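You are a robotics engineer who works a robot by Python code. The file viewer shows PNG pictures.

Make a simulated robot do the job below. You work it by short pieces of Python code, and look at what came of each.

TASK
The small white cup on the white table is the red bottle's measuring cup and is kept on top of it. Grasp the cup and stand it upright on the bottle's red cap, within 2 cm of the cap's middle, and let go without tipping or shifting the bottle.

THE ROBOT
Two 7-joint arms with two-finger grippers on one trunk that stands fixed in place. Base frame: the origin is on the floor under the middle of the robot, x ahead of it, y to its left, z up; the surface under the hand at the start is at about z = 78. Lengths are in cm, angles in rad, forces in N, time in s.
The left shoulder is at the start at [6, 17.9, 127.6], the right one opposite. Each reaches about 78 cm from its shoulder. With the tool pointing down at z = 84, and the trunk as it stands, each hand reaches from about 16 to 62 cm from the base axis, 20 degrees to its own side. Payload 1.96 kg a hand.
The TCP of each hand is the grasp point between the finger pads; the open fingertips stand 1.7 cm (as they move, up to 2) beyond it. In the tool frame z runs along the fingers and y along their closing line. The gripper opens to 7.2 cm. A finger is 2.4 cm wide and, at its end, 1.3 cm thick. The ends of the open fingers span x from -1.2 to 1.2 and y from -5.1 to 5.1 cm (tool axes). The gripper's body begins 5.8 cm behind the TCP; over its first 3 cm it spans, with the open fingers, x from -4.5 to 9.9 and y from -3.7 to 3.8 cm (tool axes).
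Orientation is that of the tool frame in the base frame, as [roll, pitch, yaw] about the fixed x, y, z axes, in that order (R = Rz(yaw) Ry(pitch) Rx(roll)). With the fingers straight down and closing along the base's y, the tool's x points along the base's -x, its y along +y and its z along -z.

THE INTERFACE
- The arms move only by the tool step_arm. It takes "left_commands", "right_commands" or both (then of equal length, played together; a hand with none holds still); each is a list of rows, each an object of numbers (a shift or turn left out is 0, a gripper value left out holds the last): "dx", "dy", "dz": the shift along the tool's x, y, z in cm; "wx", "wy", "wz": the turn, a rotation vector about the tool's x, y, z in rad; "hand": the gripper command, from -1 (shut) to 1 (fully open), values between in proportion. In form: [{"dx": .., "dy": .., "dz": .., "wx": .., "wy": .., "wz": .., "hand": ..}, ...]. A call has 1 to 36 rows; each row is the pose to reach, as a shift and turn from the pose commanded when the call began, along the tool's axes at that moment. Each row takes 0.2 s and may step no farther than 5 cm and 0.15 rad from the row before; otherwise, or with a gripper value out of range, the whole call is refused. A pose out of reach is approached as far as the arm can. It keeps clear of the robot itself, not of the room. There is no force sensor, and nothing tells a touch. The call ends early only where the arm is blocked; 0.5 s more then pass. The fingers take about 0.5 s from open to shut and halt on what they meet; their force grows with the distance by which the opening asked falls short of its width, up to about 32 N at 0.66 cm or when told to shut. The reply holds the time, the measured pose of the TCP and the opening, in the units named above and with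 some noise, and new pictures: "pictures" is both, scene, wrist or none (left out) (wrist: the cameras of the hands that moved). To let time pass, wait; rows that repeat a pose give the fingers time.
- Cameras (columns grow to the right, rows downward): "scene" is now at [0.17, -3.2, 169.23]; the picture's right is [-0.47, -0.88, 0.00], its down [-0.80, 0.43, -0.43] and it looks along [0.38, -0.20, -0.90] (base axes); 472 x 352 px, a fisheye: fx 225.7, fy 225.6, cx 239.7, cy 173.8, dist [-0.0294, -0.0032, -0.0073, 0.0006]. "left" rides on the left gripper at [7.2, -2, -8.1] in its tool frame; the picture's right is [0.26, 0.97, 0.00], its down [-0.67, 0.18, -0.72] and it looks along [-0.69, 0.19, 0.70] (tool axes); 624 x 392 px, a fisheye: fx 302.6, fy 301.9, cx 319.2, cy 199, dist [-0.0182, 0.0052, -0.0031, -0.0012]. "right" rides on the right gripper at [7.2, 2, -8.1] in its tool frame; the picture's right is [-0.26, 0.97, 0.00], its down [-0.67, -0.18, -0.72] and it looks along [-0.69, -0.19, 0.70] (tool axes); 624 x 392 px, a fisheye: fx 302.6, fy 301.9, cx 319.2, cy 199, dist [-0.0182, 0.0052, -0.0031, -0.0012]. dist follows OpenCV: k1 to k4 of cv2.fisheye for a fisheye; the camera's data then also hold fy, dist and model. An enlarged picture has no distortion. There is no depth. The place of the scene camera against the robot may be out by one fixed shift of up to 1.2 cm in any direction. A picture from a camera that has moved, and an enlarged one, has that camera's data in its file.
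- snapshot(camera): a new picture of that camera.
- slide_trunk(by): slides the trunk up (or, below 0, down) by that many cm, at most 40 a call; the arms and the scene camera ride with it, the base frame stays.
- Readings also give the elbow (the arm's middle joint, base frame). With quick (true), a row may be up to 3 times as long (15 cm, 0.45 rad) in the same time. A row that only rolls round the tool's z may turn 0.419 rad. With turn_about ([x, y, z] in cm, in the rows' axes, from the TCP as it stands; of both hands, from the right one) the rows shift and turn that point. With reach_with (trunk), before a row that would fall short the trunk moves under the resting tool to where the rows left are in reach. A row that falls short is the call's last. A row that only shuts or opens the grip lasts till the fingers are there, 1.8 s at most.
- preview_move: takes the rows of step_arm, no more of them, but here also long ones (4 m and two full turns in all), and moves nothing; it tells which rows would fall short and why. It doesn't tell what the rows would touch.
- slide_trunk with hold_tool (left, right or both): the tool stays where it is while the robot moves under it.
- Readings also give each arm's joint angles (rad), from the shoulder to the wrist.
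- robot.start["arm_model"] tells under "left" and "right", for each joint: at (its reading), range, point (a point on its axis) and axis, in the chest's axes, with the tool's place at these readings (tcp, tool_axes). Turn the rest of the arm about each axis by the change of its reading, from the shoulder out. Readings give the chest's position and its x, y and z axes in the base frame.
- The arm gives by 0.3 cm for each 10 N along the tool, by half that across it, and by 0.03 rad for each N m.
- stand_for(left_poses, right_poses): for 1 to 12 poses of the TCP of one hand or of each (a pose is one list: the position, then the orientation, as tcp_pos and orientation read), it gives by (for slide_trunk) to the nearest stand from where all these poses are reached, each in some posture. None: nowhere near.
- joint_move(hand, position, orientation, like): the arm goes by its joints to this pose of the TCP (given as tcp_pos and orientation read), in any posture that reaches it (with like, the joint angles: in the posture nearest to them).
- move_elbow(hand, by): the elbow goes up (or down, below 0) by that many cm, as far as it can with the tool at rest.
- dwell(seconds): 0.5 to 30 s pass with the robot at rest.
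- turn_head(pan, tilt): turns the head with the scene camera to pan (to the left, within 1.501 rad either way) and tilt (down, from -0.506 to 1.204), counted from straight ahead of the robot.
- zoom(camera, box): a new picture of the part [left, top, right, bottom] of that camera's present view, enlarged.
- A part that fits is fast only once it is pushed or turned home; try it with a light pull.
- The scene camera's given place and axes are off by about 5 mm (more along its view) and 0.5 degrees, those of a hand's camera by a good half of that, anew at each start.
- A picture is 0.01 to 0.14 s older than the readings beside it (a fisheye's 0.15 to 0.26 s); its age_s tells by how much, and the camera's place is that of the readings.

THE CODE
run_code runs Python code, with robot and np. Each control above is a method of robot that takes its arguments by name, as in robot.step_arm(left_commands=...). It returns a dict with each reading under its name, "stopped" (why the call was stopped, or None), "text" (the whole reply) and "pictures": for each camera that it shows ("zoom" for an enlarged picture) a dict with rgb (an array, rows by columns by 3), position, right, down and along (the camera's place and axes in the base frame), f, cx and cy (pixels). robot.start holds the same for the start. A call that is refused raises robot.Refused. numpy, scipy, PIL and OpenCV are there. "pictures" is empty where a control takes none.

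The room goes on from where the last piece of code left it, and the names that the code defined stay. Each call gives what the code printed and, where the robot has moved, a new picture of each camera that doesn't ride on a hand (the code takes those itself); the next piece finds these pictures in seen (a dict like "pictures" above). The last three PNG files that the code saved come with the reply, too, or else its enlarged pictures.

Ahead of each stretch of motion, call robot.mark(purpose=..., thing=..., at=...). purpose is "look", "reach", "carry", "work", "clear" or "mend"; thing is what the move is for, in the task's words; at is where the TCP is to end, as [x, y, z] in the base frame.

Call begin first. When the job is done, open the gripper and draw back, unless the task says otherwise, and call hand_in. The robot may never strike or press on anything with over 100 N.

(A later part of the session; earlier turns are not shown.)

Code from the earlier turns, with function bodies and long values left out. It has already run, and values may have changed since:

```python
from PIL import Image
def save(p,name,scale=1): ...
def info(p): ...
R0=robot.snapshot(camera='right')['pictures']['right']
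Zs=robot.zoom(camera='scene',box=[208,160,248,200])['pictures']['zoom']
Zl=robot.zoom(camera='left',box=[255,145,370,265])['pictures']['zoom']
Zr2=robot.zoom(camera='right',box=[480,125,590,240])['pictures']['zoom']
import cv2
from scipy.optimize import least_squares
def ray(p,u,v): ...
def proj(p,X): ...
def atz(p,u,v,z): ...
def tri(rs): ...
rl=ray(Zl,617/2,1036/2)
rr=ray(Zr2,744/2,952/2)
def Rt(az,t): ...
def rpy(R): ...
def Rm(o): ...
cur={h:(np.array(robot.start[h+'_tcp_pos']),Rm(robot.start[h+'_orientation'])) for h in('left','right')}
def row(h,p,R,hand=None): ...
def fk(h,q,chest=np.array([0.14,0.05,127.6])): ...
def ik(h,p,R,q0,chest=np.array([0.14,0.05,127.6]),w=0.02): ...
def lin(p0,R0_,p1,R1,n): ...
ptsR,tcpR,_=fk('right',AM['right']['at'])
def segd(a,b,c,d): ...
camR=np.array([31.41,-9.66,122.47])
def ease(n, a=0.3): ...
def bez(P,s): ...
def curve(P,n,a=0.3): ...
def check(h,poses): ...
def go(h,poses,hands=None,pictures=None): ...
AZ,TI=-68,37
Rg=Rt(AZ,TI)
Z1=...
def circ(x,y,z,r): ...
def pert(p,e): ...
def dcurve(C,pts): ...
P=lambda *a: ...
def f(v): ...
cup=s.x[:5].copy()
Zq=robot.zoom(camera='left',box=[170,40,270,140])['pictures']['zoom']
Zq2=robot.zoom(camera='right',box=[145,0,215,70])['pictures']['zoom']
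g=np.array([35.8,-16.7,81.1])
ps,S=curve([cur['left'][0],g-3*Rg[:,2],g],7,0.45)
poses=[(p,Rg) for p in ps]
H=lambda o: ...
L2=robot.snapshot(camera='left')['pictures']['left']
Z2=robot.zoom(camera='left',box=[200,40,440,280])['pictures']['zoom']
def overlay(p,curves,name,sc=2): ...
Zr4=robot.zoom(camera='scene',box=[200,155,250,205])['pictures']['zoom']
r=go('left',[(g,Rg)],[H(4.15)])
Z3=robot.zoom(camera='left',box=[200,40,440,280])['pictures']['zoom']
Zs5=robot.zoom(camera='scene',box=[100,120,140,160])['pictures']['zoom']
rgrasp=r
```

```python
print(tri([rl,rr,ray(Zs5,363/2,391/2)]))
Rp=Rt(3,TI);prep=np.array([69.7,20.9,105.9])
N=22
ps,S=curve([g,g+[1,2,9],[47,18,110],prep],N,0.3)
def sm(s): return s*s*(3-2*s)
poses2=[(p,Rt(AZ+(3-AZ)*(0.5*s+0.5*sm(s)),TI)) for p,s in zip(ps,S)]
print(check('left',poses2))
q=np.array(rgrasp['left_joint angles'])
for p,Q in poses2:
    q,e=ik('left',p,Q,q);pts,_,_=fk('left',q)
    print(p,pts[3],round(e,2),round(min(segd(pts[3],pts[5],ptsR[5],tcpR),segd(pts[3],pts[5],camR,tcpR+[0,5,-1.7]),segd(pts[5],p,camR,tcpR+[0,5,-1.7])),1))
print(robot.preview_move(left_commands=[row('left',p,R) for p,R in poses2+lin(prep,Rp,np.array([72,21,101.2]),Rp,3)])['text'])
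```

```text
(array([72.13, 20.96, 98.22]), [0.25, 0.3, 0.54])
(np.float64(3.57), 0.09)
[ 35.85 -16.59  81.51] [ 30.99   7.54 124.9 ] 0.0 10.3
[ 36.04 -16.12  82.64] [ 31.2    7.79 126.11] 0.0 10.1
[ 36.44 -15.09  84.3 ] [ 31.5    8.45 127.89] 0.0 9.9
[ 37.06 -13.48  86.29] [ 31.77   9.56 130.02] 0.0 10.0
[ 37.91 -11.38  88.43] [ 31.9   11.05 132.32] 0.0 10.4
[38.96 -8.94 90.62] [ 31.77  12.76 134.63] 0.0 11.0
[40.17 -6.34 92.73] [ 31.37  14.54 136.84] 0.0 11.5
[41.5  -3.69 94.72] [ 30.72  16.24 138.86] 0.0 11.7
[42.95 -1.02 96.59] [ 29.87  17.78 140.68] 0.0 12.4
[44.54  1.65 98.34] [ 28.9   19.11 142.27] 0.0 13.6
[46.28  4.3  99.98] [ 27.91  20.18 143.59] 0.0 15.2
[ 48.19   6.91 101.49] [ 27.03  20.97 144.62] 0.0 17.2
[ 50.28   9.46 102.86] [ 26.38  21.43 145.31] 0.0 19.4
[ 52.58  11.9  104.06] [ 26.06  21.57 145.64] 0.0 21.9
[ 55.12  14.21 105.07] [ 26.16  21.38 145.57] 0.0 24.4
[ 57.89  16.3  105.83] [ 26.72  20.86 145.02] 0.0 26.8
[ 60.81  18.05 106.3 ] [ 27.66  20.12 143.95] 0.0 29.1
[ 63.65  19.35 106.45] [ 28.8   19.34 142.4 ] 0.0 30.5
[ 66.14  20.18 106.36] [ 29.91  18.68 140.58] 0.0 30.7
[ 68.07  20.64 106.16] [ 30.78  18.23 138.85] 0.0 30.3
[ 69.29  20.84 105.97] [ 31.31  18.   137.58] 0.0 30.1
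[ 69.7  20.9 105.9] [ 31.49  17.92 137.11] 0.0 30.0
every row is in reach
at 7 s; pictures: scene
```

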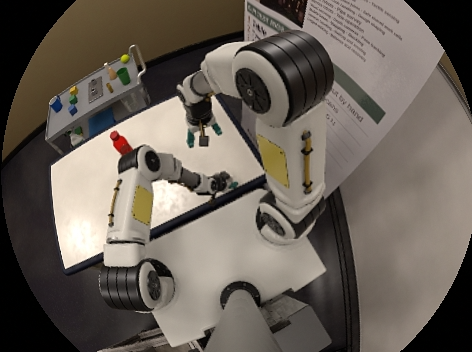

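```python
ps,S=curve([g,g+[0.5,4,8],[46,18,110],prep],N,0.3)
poses2=[(p,Rt(AZ+(3-AZ)*(0.5*s+0.5*sm(s)),TI)) for p,s in zip(ps,S)]
pv=robot.preview_move(left_commands=[row('left',p,R) for p,R in poses2])['text'];print(check('left',poses2),pv)
assert 'every row' in pv
robot.mark(purpose='carry',thing='small white cup',at=prep.tolist())
r4=go('left',poses2)
L4=robot.snapshot(camera='left')['pictures']['left'];save(L4,'l.png',2);info(L4)
Z4=robot.zoom(camera='left',box=[220,0,440,220])['pictures']['zoom'];info(Z4);save(Z4,'a.png',2)
Zr6=robot.zoom(camera='right',box=[510,185,600,275])['pictures']['zoom'];info(Zr6);save(Zr6,'b.png',2)
```

```text
(np.float64(3.57), 0.09) every row is in reach
time: 12.0
left_tcp_pos: [69.55, 20.82, 105.8]
left_orientation: [-3.141, 0.645, -3.09]
left_opening: 4.16
left_joint angles: [-0.012, 1.066, -0.103, 1.168, 0.244, 0.267, -0.171]
left_elbow: [30.97, 17.89, 137.38]
right_tcp_pos: [38.65, -11.51, 114.48]
right_orientation: [3.141, -0.001, -3.14]
right_opening: 7.16
right_joint angles: [-0.253, 0.187, -0.065, 2.176, 0.017, 0.778, 0.178]
right_elbow: [14.15, -15.91, 153.22]
left joints allow a turn about the tool's z of: [3.665, -3.665]
trunk travel left (down, up): [-82.1, 16.9]
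chest position: [0.33, 0.05, 127.4]
chest axes: [[1.0, 0.0, -0.0023], [0.0, 1.0, -0.0002], [0.0023, 0.0002, 1.0]]
head pan, tilt: [-0.494, 1.129]
{'position': array([ 59.05,  18.39, 108.  ]), 'right': array([-0.26,  0.95, -0.16]), 'down': array([0.1 , 0.19, 0.98]), 'along': array([ 0.96,  0.24, -0.14]), 'f': 302.6, 'cx': 319.2, 'cy': 199.0, 'fy': 301.9, 'dist': array([-0.02,  0.01, -0.  , -0.  ]), 'model': 'fisheye', 'age_s': 0.16} (392, 624, 3)
{'position': array([ 59.05,  18.39, 108.  ]), 'right': array([-0.26,  0.95, -0.16]), 'down': array([0.1 , 0.19, 0.98]), 'along': array([ 0.96,  0.24, -0.14]), 'f': 678.7, 'cx': 277.2, 'cy': 573.1, 'age_s': 0.16} (624, 624, 3)
{'position': array([ 31.34,  -9.56, 122.5 ]), 'right': array([ 0.26,  0.97, -0.  ]), 'down': array([ 0.68, -0.18,  0.71]), 'along': array([ 0.69, -0.19, -0.7 ]), 'f': 899.3, 'cx': -663.2, 'cy': 168.2, 'age_s': 0.172} (624, 624, 3)
at 12 s; pictures: scene, l.png, a.png, b.png
```

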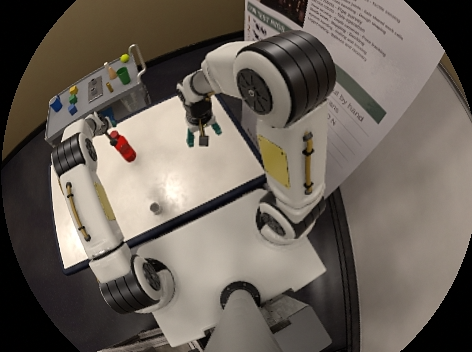

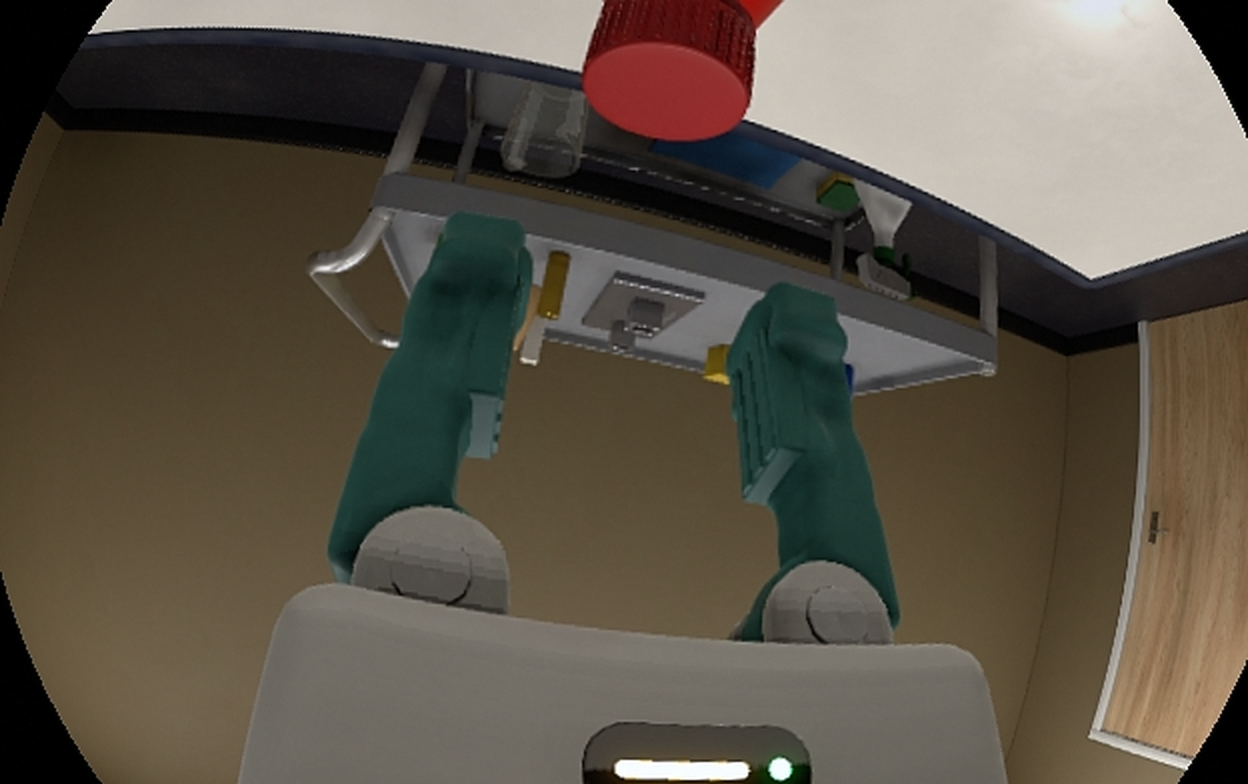

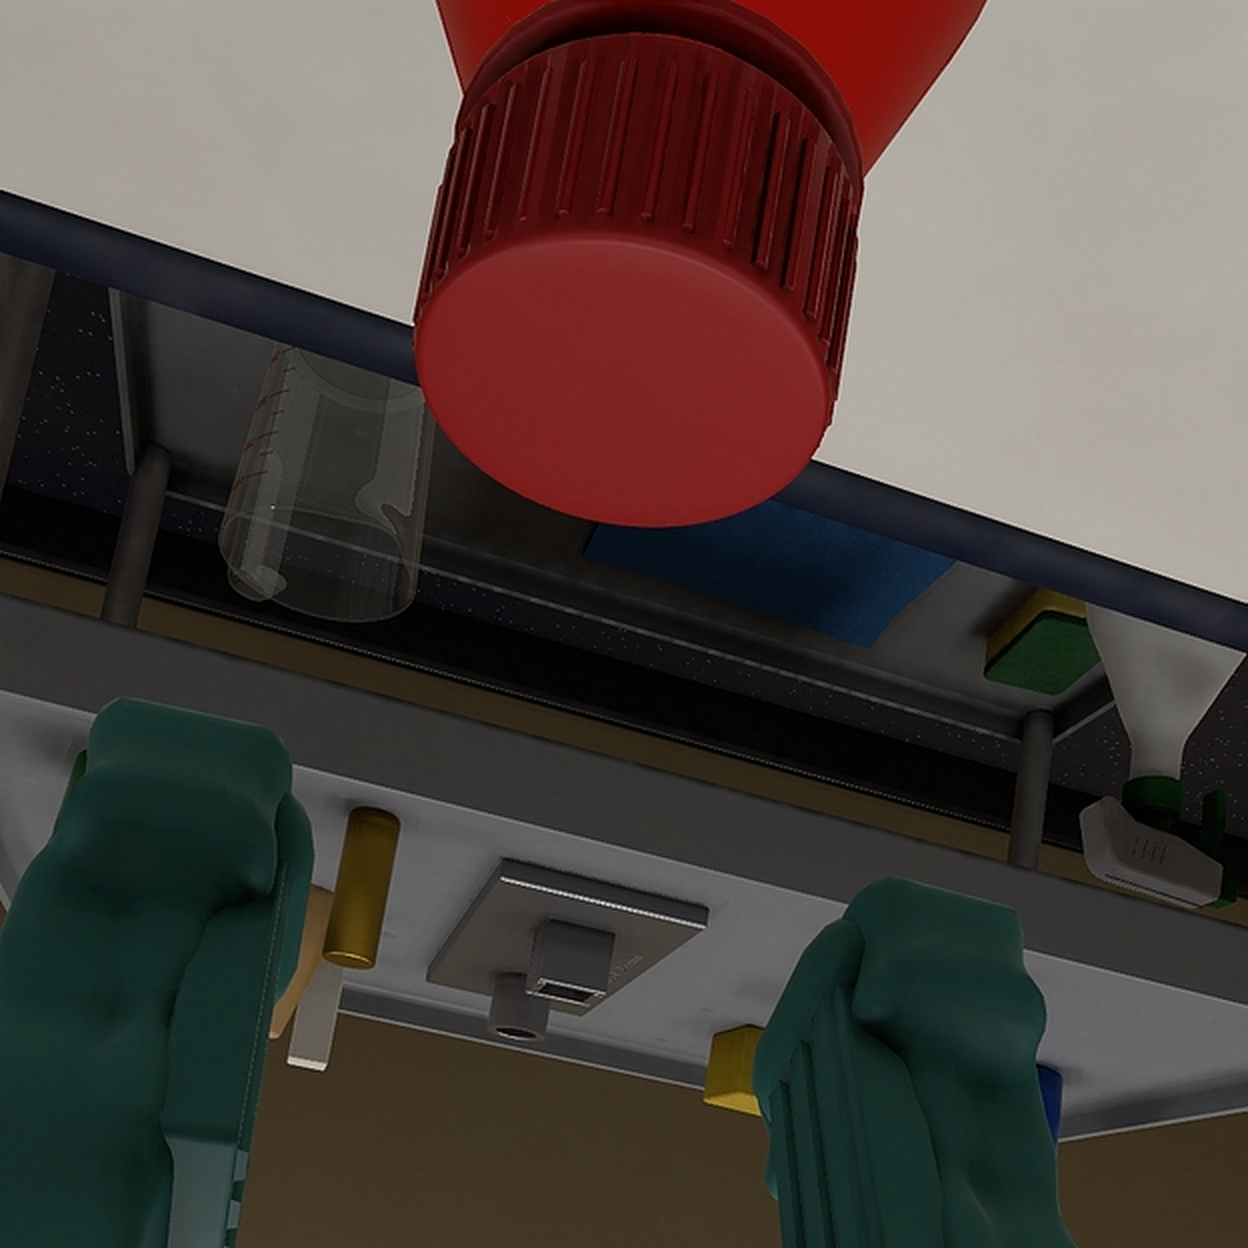

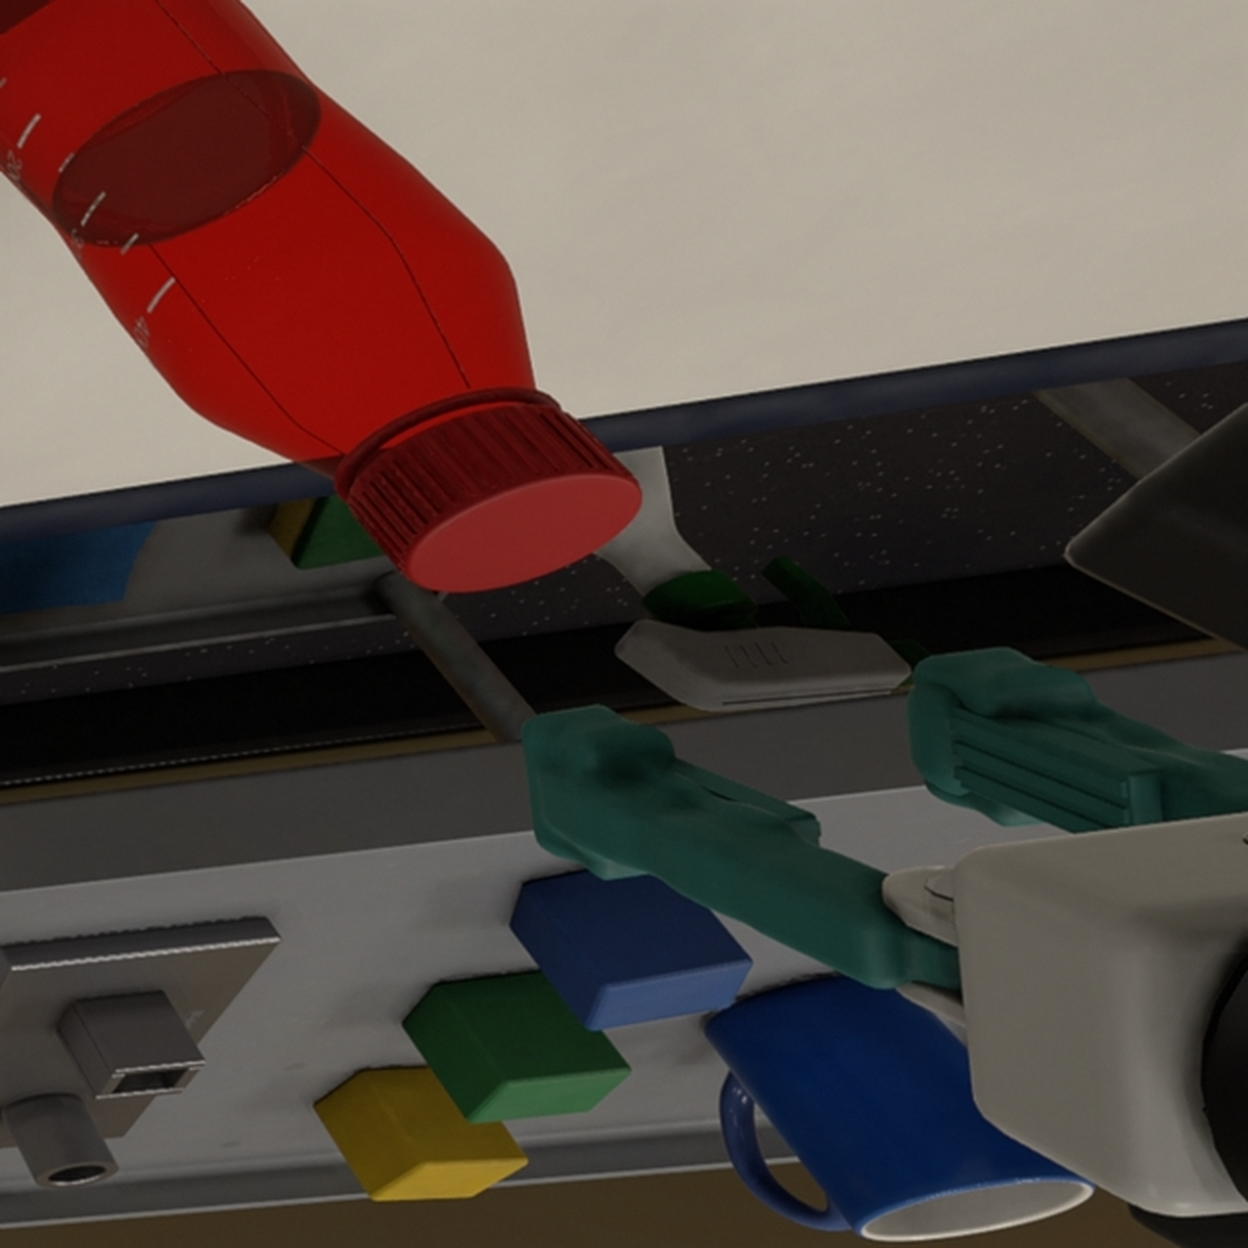

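```python
Zs7=robot.zoom(camera='scene',box=[136,188,176,228])['pictures']['zoom'];info(Zs7);save(Zs7,'a.png',2)
R7=robot.snapshot(camera='right')['pictures']['right'];save(R7,'r.png',2)
X=atz(Zs7,236,236,80);print(X)
c=proj(R7,X)[0];print(c)
Zr7=robot.zoom(camera='right',box=[int(c[0]-45),int(max(0,c[1]-45)),int(c[0]+45),int(max(0,c[1]-45))+90])['pictures']['zoom'];info(Zr7);save(Zr7,'b.png',2)
```

```text
{'position': array([  0.34,  -3.17, 168.97]), 'right': array([-0.47, -0.88,  0.  ]), 'down': array([-0.8 ,  0.43, -0.43]), 'along': array([ 0.37, -0.2 , -0.9 ]), 'f': 1760.7, 'cx': 941.7, 'cy': -56.5, 'age_s': 0.22} (472, 472, 3)
[39.69 17.01 80.  ]
[508.72  -1.61]
{'position': array([ 31.34,  -9.56, 122.5 ]), 'right': array([ 0.26,  0.97, -0.  ]), 'down': array([ 0.68, -0.18,  0.71]), 'along': array([ 0.69, -0.19, -0.7 ]), 'f': 847.0, 'cx': -461.8, 'cy': 950.4, 'age_s': 0.172} (624, 624, 3)
at 12 s; pictures: a.png, r.png, b.png
```

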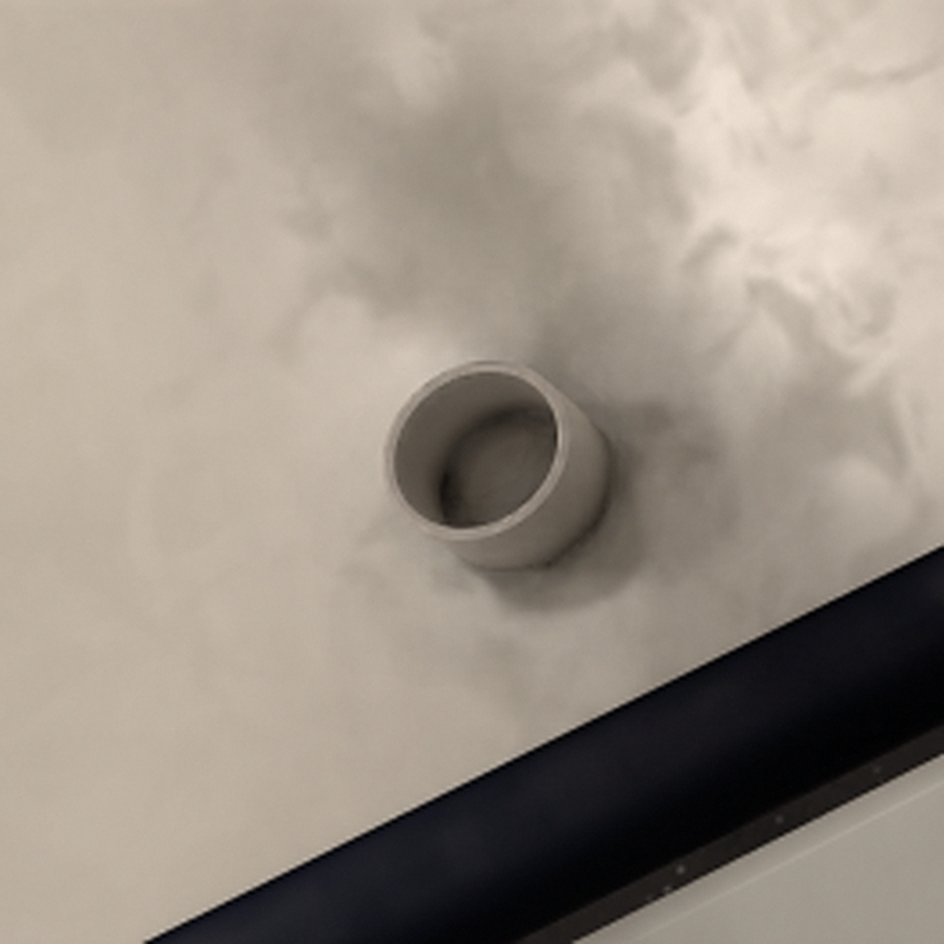

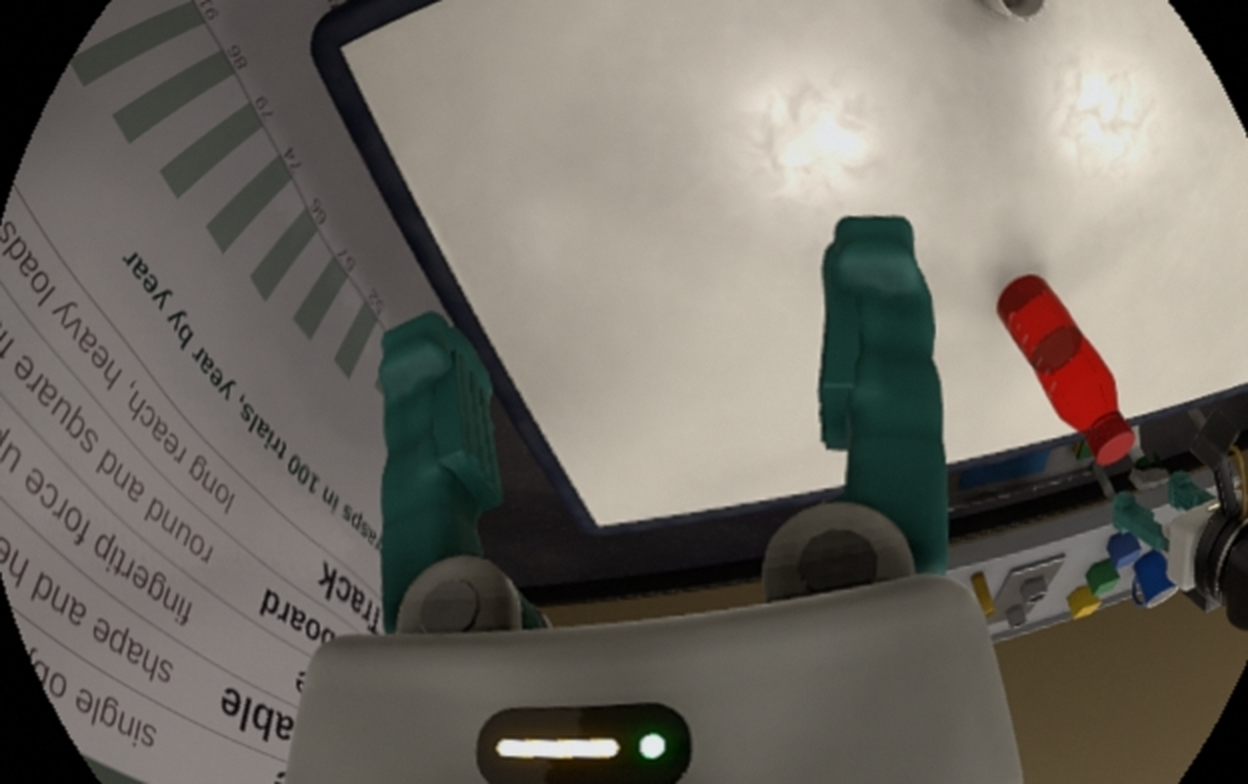

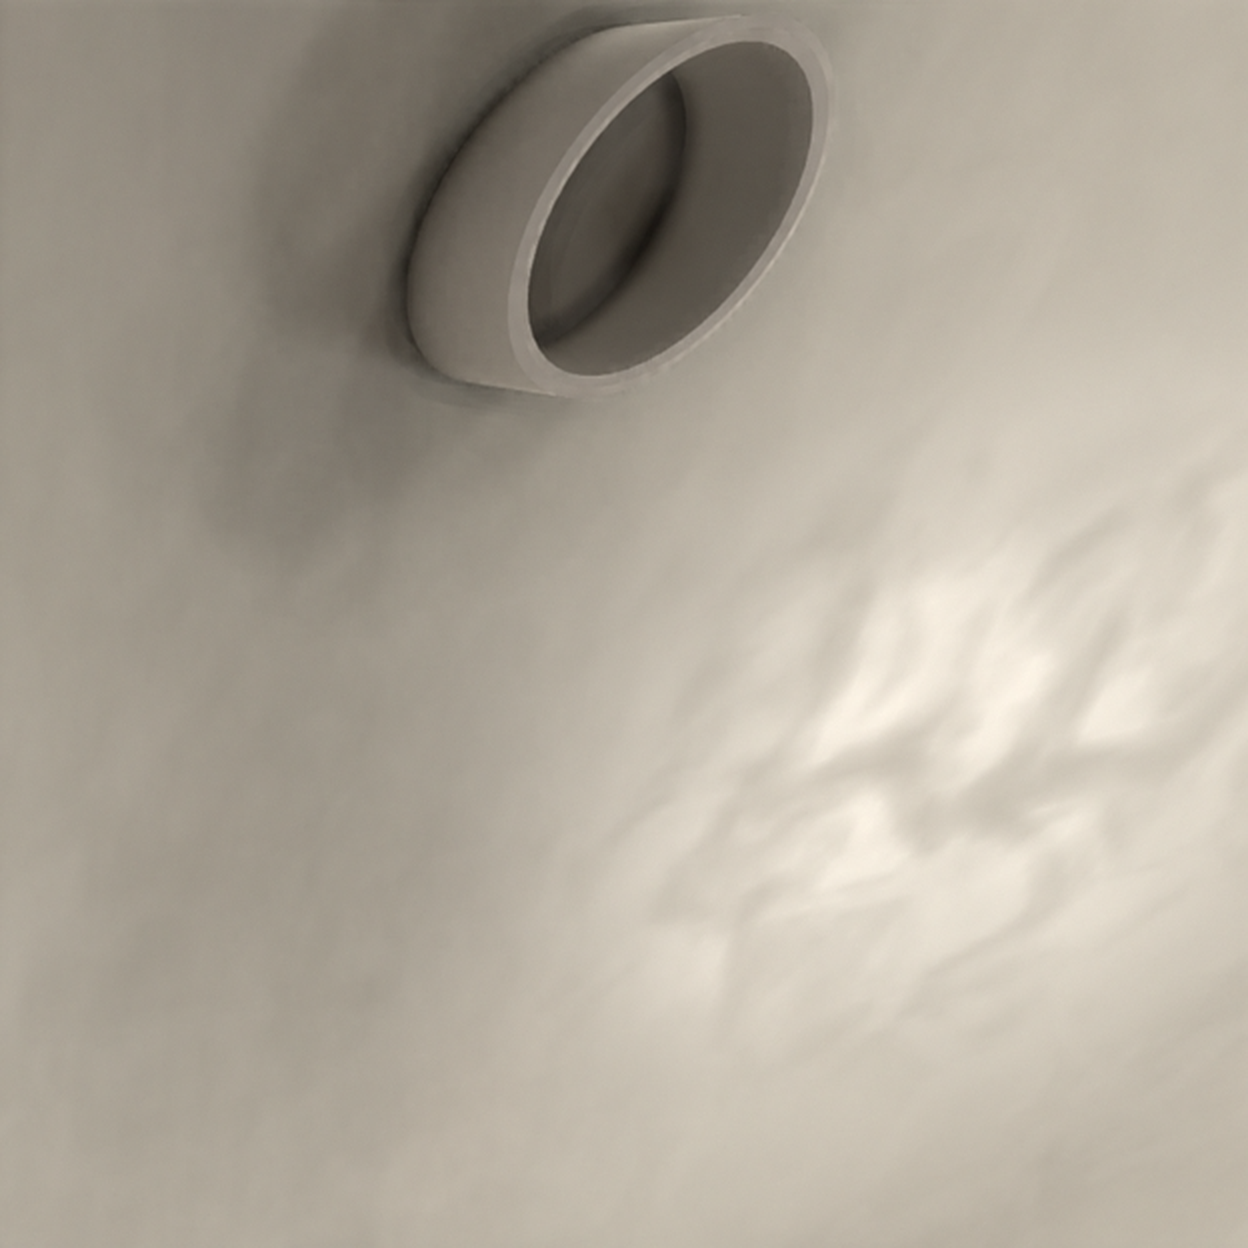

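```python
def toolcam(p,res):
    R=Rm(res['left_orientation']);t=np.array(res['left_tcp_pos']);q=dict(p)
    q['position']=R.T@(p['position']-t)
    for k in('right','down','along'):q[k]=R.T@p[k]
    return q
T3=toolcam(Z3,rgrasp);print(T3['position'],T3['along'])
def atx(p,u,v,x):
    o,d=ray(p,u/2,v/2);return o+d*(x-o[0])/d[0]
for nm,pt in (('L pad tip',(335,570)),('L pad base',(278,978)),('L tip in',(330,435)),('L tip out',(160,403)),('R pad near tip',(945,745)),('R pad near base',(955,965)),('R pad far base',(865,1073)),('R tip in',(965,590))):
    print(nm,atx(T3,*pt,1.0),atx(T3,*pt,-1.0))
Zf=robot.zoom(camera='left',box=[200,95,440,275])['pictures']['zoom'];save(Zf,'a.png',2);info(Zf)
Zf2=robot.zoom(camera='right',box=[545,225,615,295])['pictures']['zoom'];save(Zf2,'b.png',2)
print(tri([ray(Zs7,476/2,451/2),ray(Zr7,670/2,206/2)]))
print(atz(Zs7,476/2,451/2,81.4),atz(Zr7,670/2,206/2,81.4))
```

```text
[ 7.12 -2.03 -7.95] [-0.69  0.19  0.7 ]
L pad tip [ 1.   -2.59  0.6 ] [-1.   -2.77  3.39]
L pad base [ 1.   -2.34 -3.3 ] [-1.   -2.44 -1.79]
L tip in [ 1.   -2.91  2.5 ] [-1.   -3.19  5.91]
L tip out [ 1.   -4.29  2.37] [-1.   -5.03  5.74]
R pad near tip [1.   2.36 0.04] [-1.    3.8   2.65]
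R pad near base [ 1.    1.99 -2.3 ] [-1.    3.31 -0.46]
R pad far base [ 1.    1.2  -3.31] [-1.    2.25 -1.8 ]
R tip in [1.   3.02 2.43] [-1.    4.67  5.82]
{'position': array([ 59.05,  18.39, 108.  ]), 'right': array([-0.26,  0.95, -0.16]), 'down': array([0.1 , 0.19, 0.98]), 'along': array([ 0.96,  0.24, -0.14]), 'f': 709.0, 'cx': 309.6, 'cy': 350.5, 'age_s': 0.16} (624, 624, 3)
(array([38.81, 16.03, 82.63]), [0.2, 0.2])
[39.55 16.42 81.4 ] [38.87 16.66 81.4 ]
at 12 s; pictures: a.png, b.png
```

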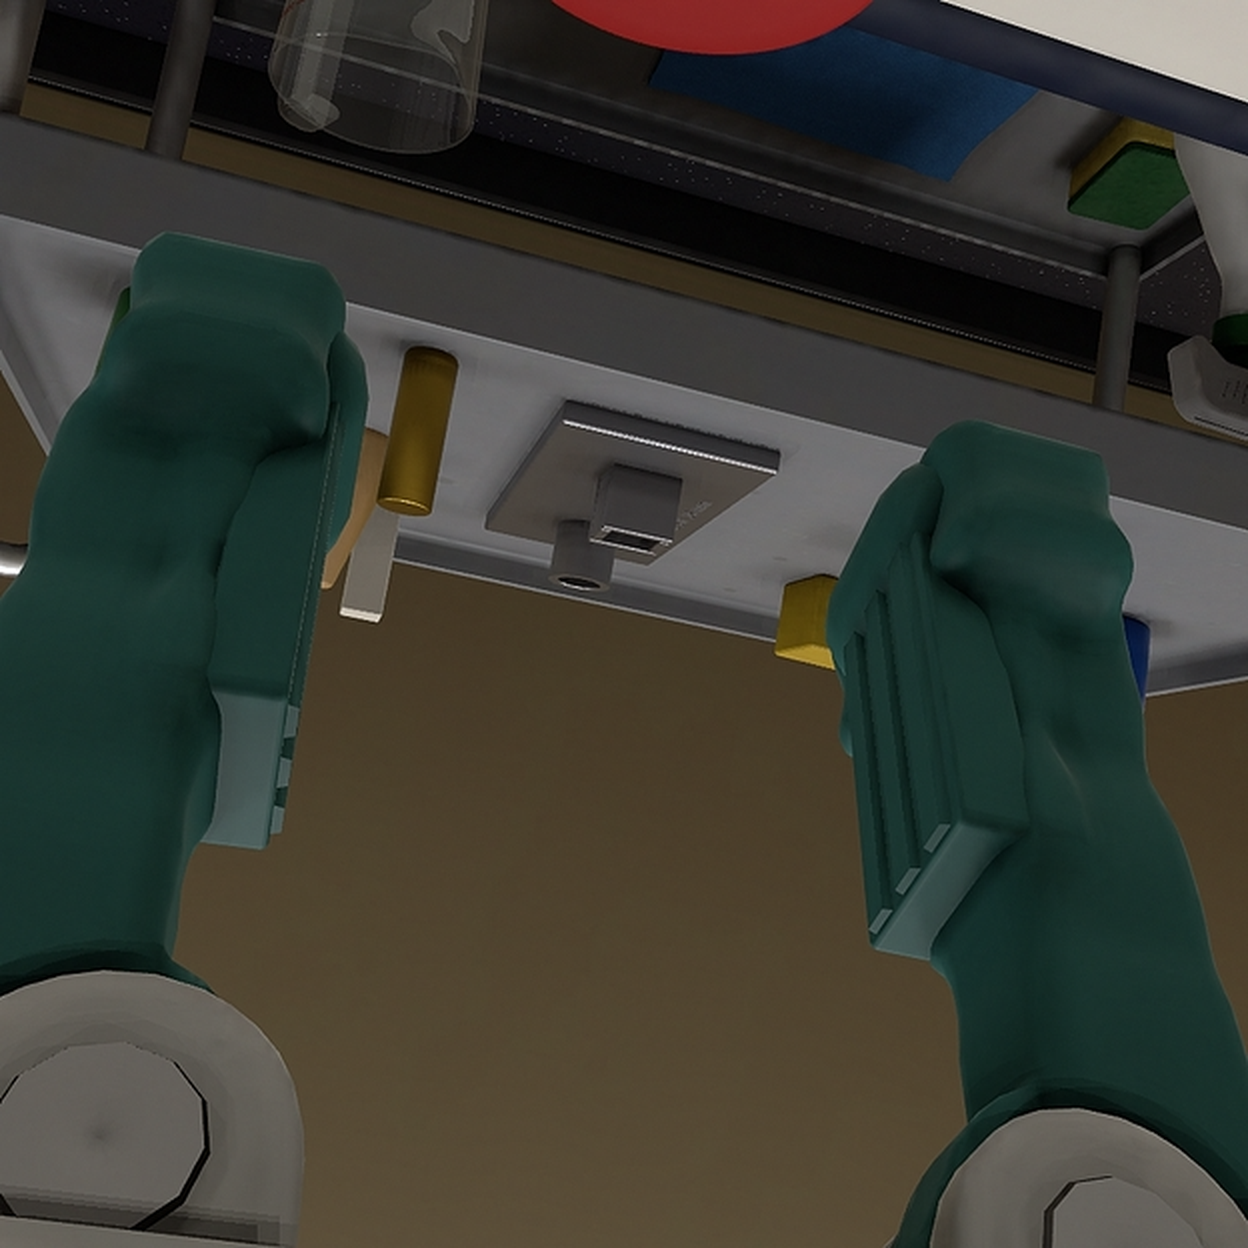

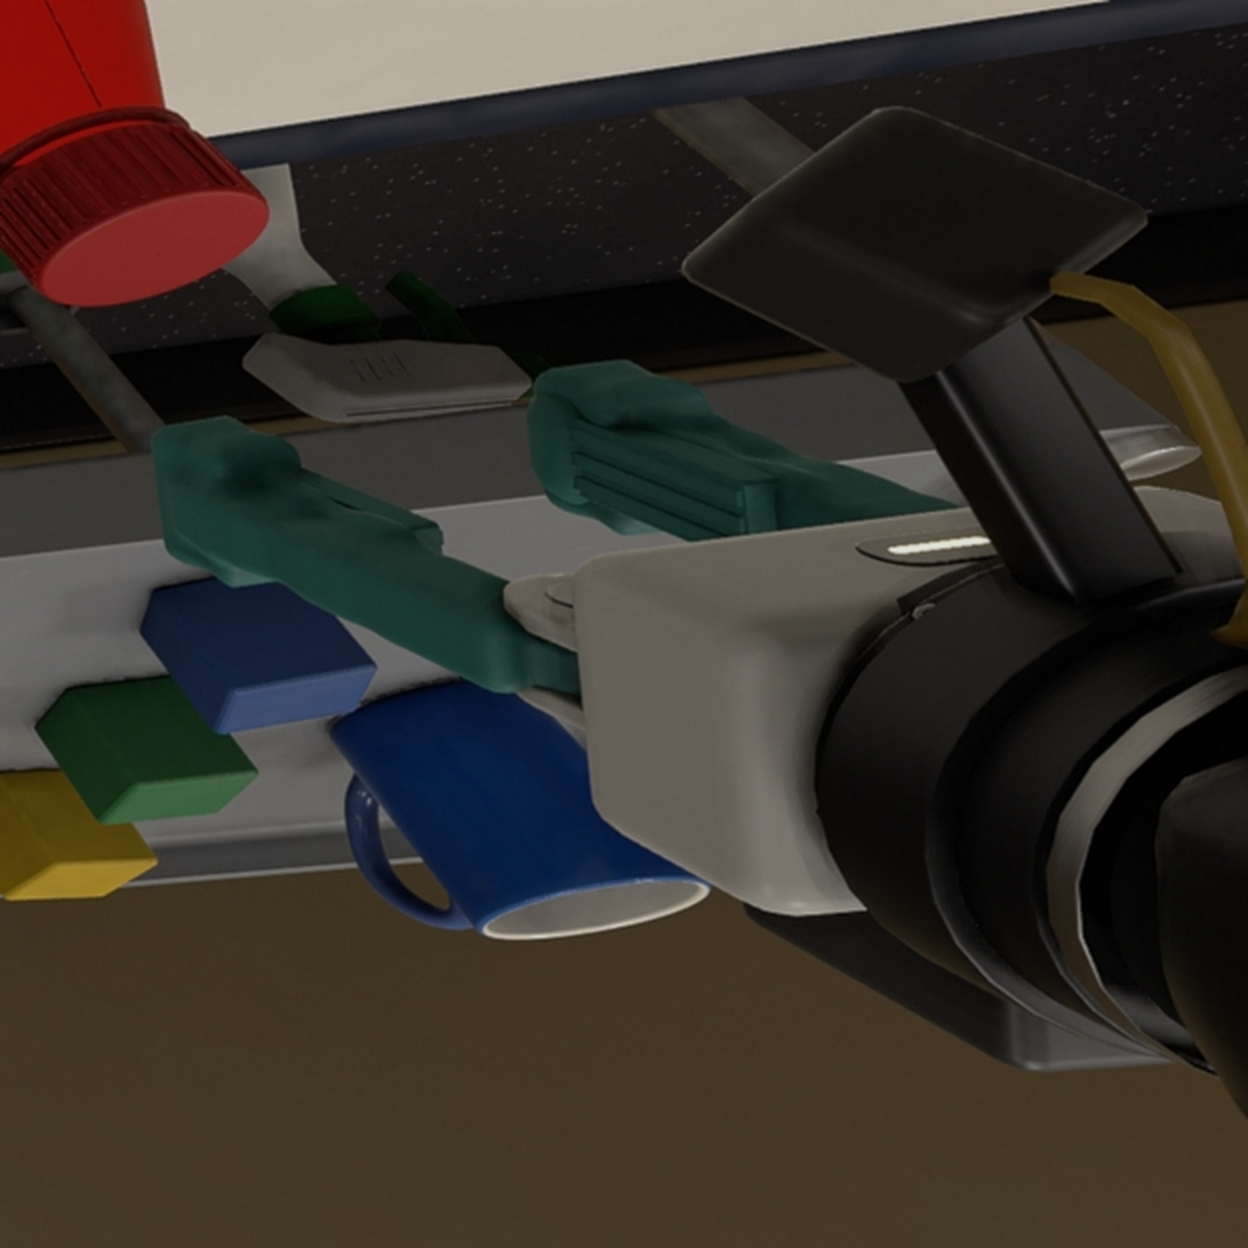

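```python
def capmask(p,seed,name=None):
    im=cv2.GaussianBlur(p['rgb'],(3,3),0).astype(int);ref=np.median(im[seed[1]-3:seed[1]+4,seed[0]-3:seed[0]+4].reshape(-1,3),0)
    m=((im[...,0]-im[...,1])>0.55*(ref[0]-ref[1]))&(im[...,1]>0.62*ref[1])&(im[...,0]>0.72*ref[0])
    m=cv2.morphologyEx(m.astype(np.uint8),cv2.MORPH_OPEN,np.ones((7,7),np.uint8))
    n,lab=cv2.connectedComponents(m);m=(lab==lab[seed[1],seed[0]]).astype(np.uint8)
    c=max(cv2.findContours(m,cv2.RETR_EXTERNAL,cv2.CHAIN_APPROX_NONE)[0],key=len)[:,0].astype(float)
    return c[::max(1,len(c)//24)]
def perttool(p,e):  # error fixed in the camera's own axes
    B=np.c_[p['right'],p['down'],p['along']];return pert(p,np.r_[B@e[:3],B@e[3:]])
cobs=[(Z4,0,capmask(Z4,(310,190))),(Zl,0,capmask(Zl,(308,518))),(Zr2,1,capmask(Zr2,(372,476))),(Zr6,1,capmask(Zr6,(262,266))),(Zs5,2,capmask(Zs5,(181,195)))]
def fitcap(cobs):
    n=len(cobs)
    def f(v):
        E=v[4:22].reshape(3,6);F=v[22:].reshape(n,6);res=[]
        for k,(p,i,pts) in enumerate(cobs):
            res+=list(dcurve(proj(pert(perttool(p,E[i]),F[k]),circ(*v[:4])[::4]),pts)/2.5)
        sig=np.array([[.2]*3+[.004]*3,[.2]*3+[.004]*3,[.7]*3+[.007]*3])
        return np.r_[res,(E/sig).ravel(),(F/np.array([.07]*3+[.002]*3)).ravel()]
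    s=least_squares(f,np.r_[71.8,21,98.2,2.1,np.zeros(18+6*n)],x_scale='jac')
    print(s.x[:4],np.sqrt(np.diag(np.linalg.inv(s.jac.T@s.jac)))[:4],np.std(s.fun));print(s.x[4:22].reshape(3,6)*[1,1,1,57,57,57]);return s.x
v=fitcap(cobs);cap=v[:4].copy()
overlay(Z4,[circ(*cap)],'a.png')
g2=np.array([38.9,16.8,80.55]);pre2=g2+[-1.0,-0.05,5.7]
ps,S=curve([cur['left'][0],[52,19,106],[37.5,16.7,98],pre2],16,0.3)
poses3=[(p,Rp) for p in ps];print(check('left',poses3))
print(robot.preview_move(left_commands=[row('left',p,R) for p,R in poses3+lin(pre2,Rp,g2,Rp,3)])['text'])
q=np.array(r4['left_joint angles'])
for p,Q in poses3+[(g2,Rp)]:
    q,e=ik('left',p,Q,q);pts,_,_=fk('left',q);print(p,q,pts[3])
```

```text
[71.16 20.75 98.69  2.02] [0.24 0.2  0.22 0.02] 0.1860212661714814
[[-0.04 -0.03  0.03 -0.01 -0.08  0.03]
 [ 0.02  0.03 -0.07 -0.03  0.1   0.04]
 [-0.03  0.4   0.11 -0.2   0.02 -0.13]]
(np.float64(3.33), 0)
every row is in reach
[ 69.16  20.84 105.9 ] [-0.02  1.07 -0.1   1.18  0.25  0.26 -0.17] [ 31.29  17.82 137.64]
[ 67.61  20.67 105.87] [-0.01  1.01 -0.09  1.29  0.24  0.2  -0.18] [ 30.68  17.85 139.06]
[ 65.21  20.4  105.75] [-0.01  0.94 -0.06  1.44  0.24  0.12 -0.19] [ 29.75  17.98 140.89]
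[ 62.23  20.06 105.45] [ 0.01  0.86 -0.03  1.61  0.24  0.03 -0.2 ] [ 28.65  18.21 142.69]
[ 59.    19.67 104.92] [ 0.03  0.79 -0.    1.77  0.23 -0.06 -0.21] [ 27.6   18.5  144.17]
[ 55.79  19.26 104.16] [ 0.05  0.74  0.03  1.91  0.21 -0.16 -0.2 ] [ 26.75  18.79 145.2 ]
[ 52.64  18.86 103.16] [ 0.07  0.72  0.06  2.04  0.19 -0.26 -0.19] [ 26.23  19.02 145.8 ]
[ 49.59  18.45 101.89] [ 0.08  0.71  0.08  2.15  0.18 -0.37 -0.17] [ 26.11  19.18 145.92]
[ 46.69  18.05 100.32] [ 0.08  0.73  0.1   2.24  0.16 -0.48 -0.15] [ 26.48  19.27 145.49]
[43.99 17.67 98.41] [ 0.08  0.78  0.1   2.3   0.15 -0.59 -0.14] [ 27.38  19.32 144.39]
[41.61 17.32 96.12] [ 0.08  0.87  0.11  2.34  0.14 -0.71 -0.12] [ 28.74  19.32 142.49]
[39.7  17.03 93.46] [ 0.07  0.98  0.11  2.33  0.13 -0.82 -0.11] [ 30.3   19.29 139.78]
[38.5  16.85 90.71] [ 0.07  1.1   0.1   2.29  0.12 -0.9  -0.1 ] [ 31.58  19.23 136.77]
[37.99 16.77 88.35] [ 0.06  1.2   0.1   2.24  0.11 -0.94 -0.1 ] [ 32.36  19.17 134.2 ]
[37.89 16.75 86.79] [ 0.06  1.26  0.1   2.19  0.1  -0.96 -0.1 ] [ 32.72  19.14 132.56]
[37.9  16.75 86.25] [ 0.06  1.28  0.09  2.17  0.1  -0.96 -0.1 ] [ 32.81  19.13 132.  ]
[38.9  16.8  80.55] [ 0.05  1.49  0.08  1.94  0.09 -0.94 -0.09] [ 33.14  19.   126.44]
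at 12 s; pictures: scene, a.png
```

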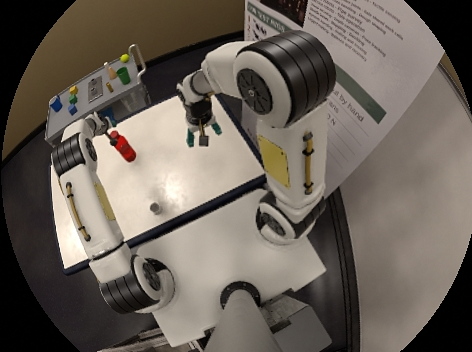

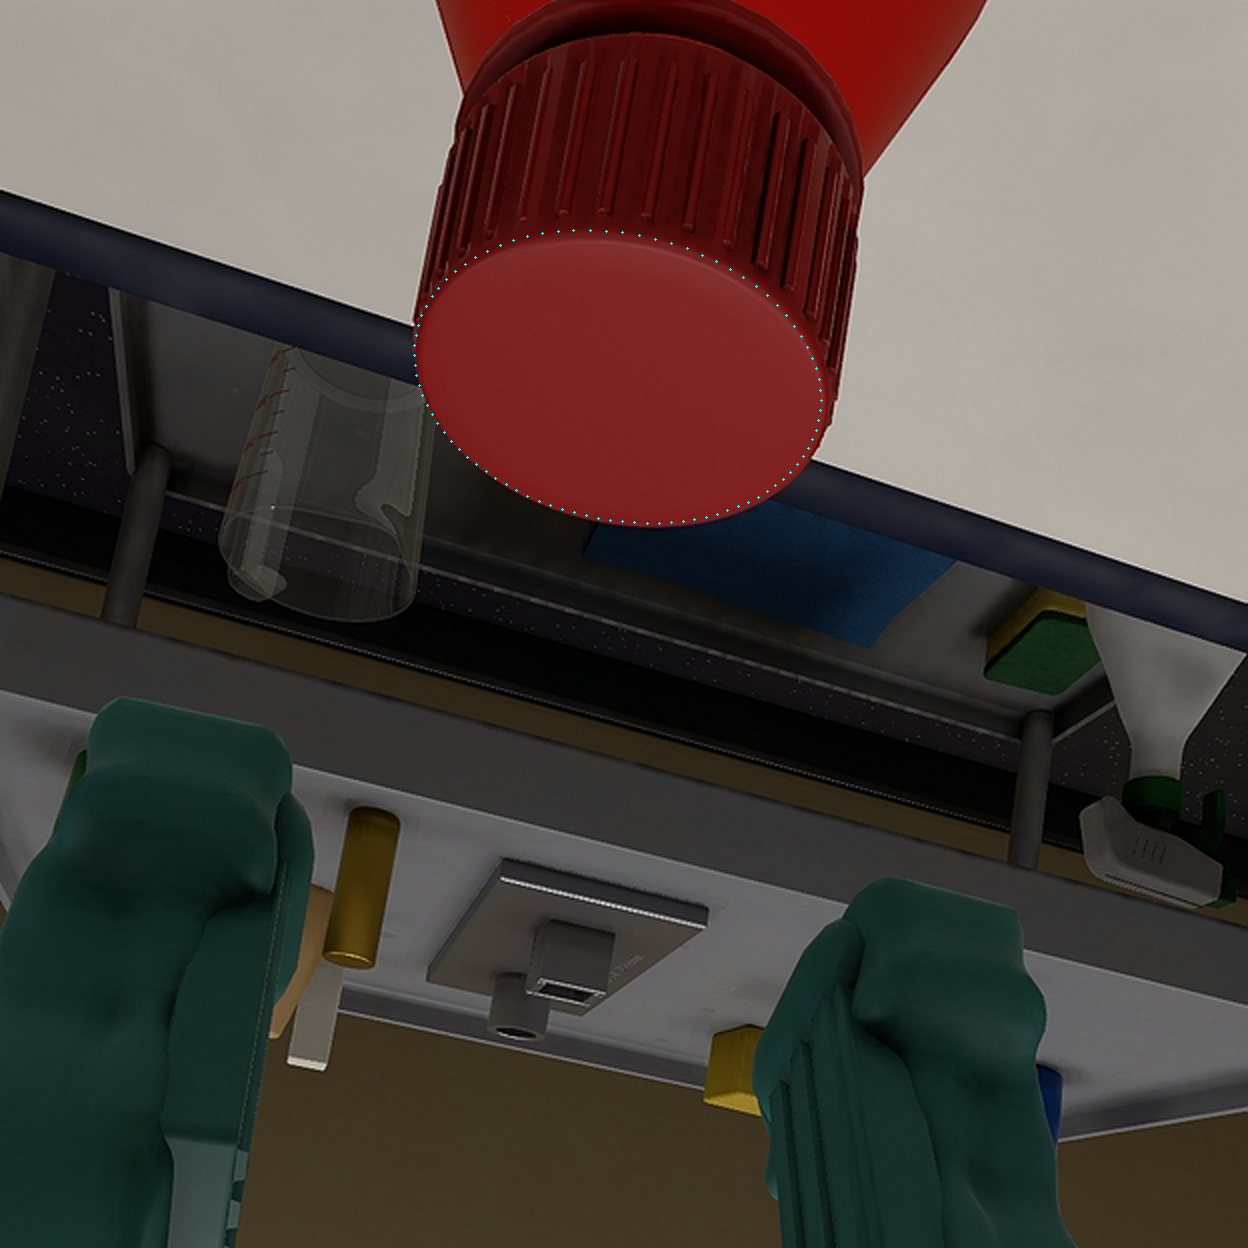

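```python
robot.mark(purpose='mend',thing='small white cup',at=pre2.tolist())
r5=go('left',poses3,[H(min(6.8,4.15+0.45*(i+1))) for i in range(16)])
L5=robot.snapshot(camera='left')['pictures']['left'];save(L5,'l.png',2)
Z5=robot.zoom(camera='left',box=[240,0,420,150])['pictures']['zoom'];info(Z5)
overlay(Z5,[circ(38.9,16.8,78,2.35),circ(38.9,16.8,81.37,2.35)],'a.png')
```

```text
time: 15.6
left_tcp_pos: [38.06, 16.88, 86.12]
left_orientation: [3.138, 0.645, -3.089]
left_opening: 6.83
left_joint angles: [0.112, 1.292, 0.127, 2.173, 0.105, -0.974, -0.152]
left_elbow: [32.7, 20.23, 131.98]
right_tcp_pos: [38.65, -11.52, 114.48]
right_orientation: [3.141, -0.001, -3.14]
right_opening: 7.16
right_joint angles: [-0.251, 0.195, -0.065, 2.175, 0.017, 0.771, 0.176]
right_elbow: [14.29, -15.87, 153.4]
left joints allow a turn about the tool's z of: [2.967, -4.538]
trunk travel left (down, up): [-82.1, 16.9]
chest position: [0.22, 0.01, 127.61]
chest axes: [[1.0, 0.0, -0.0017], [0.0, 1.0, -0.0002], [0.0017, 0.0002, 1.0]]
head pan, tilt: [-0.494, 1.129]
{'position': array([27.64, 14.14, 88.18]), 'right': array([-0.26,  0.95, -0.16]), 'down': array([0.1 , 0.19, 0.98]), 'along': array([ 0.96,  0.24, -0.14]), 'f': 847.0, 'cx': 271.1, 'cy': 730.2, 'age_s': 0.179} (624, 624, 3)
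at 16 s; pictures: scene, l.png, a.png
```

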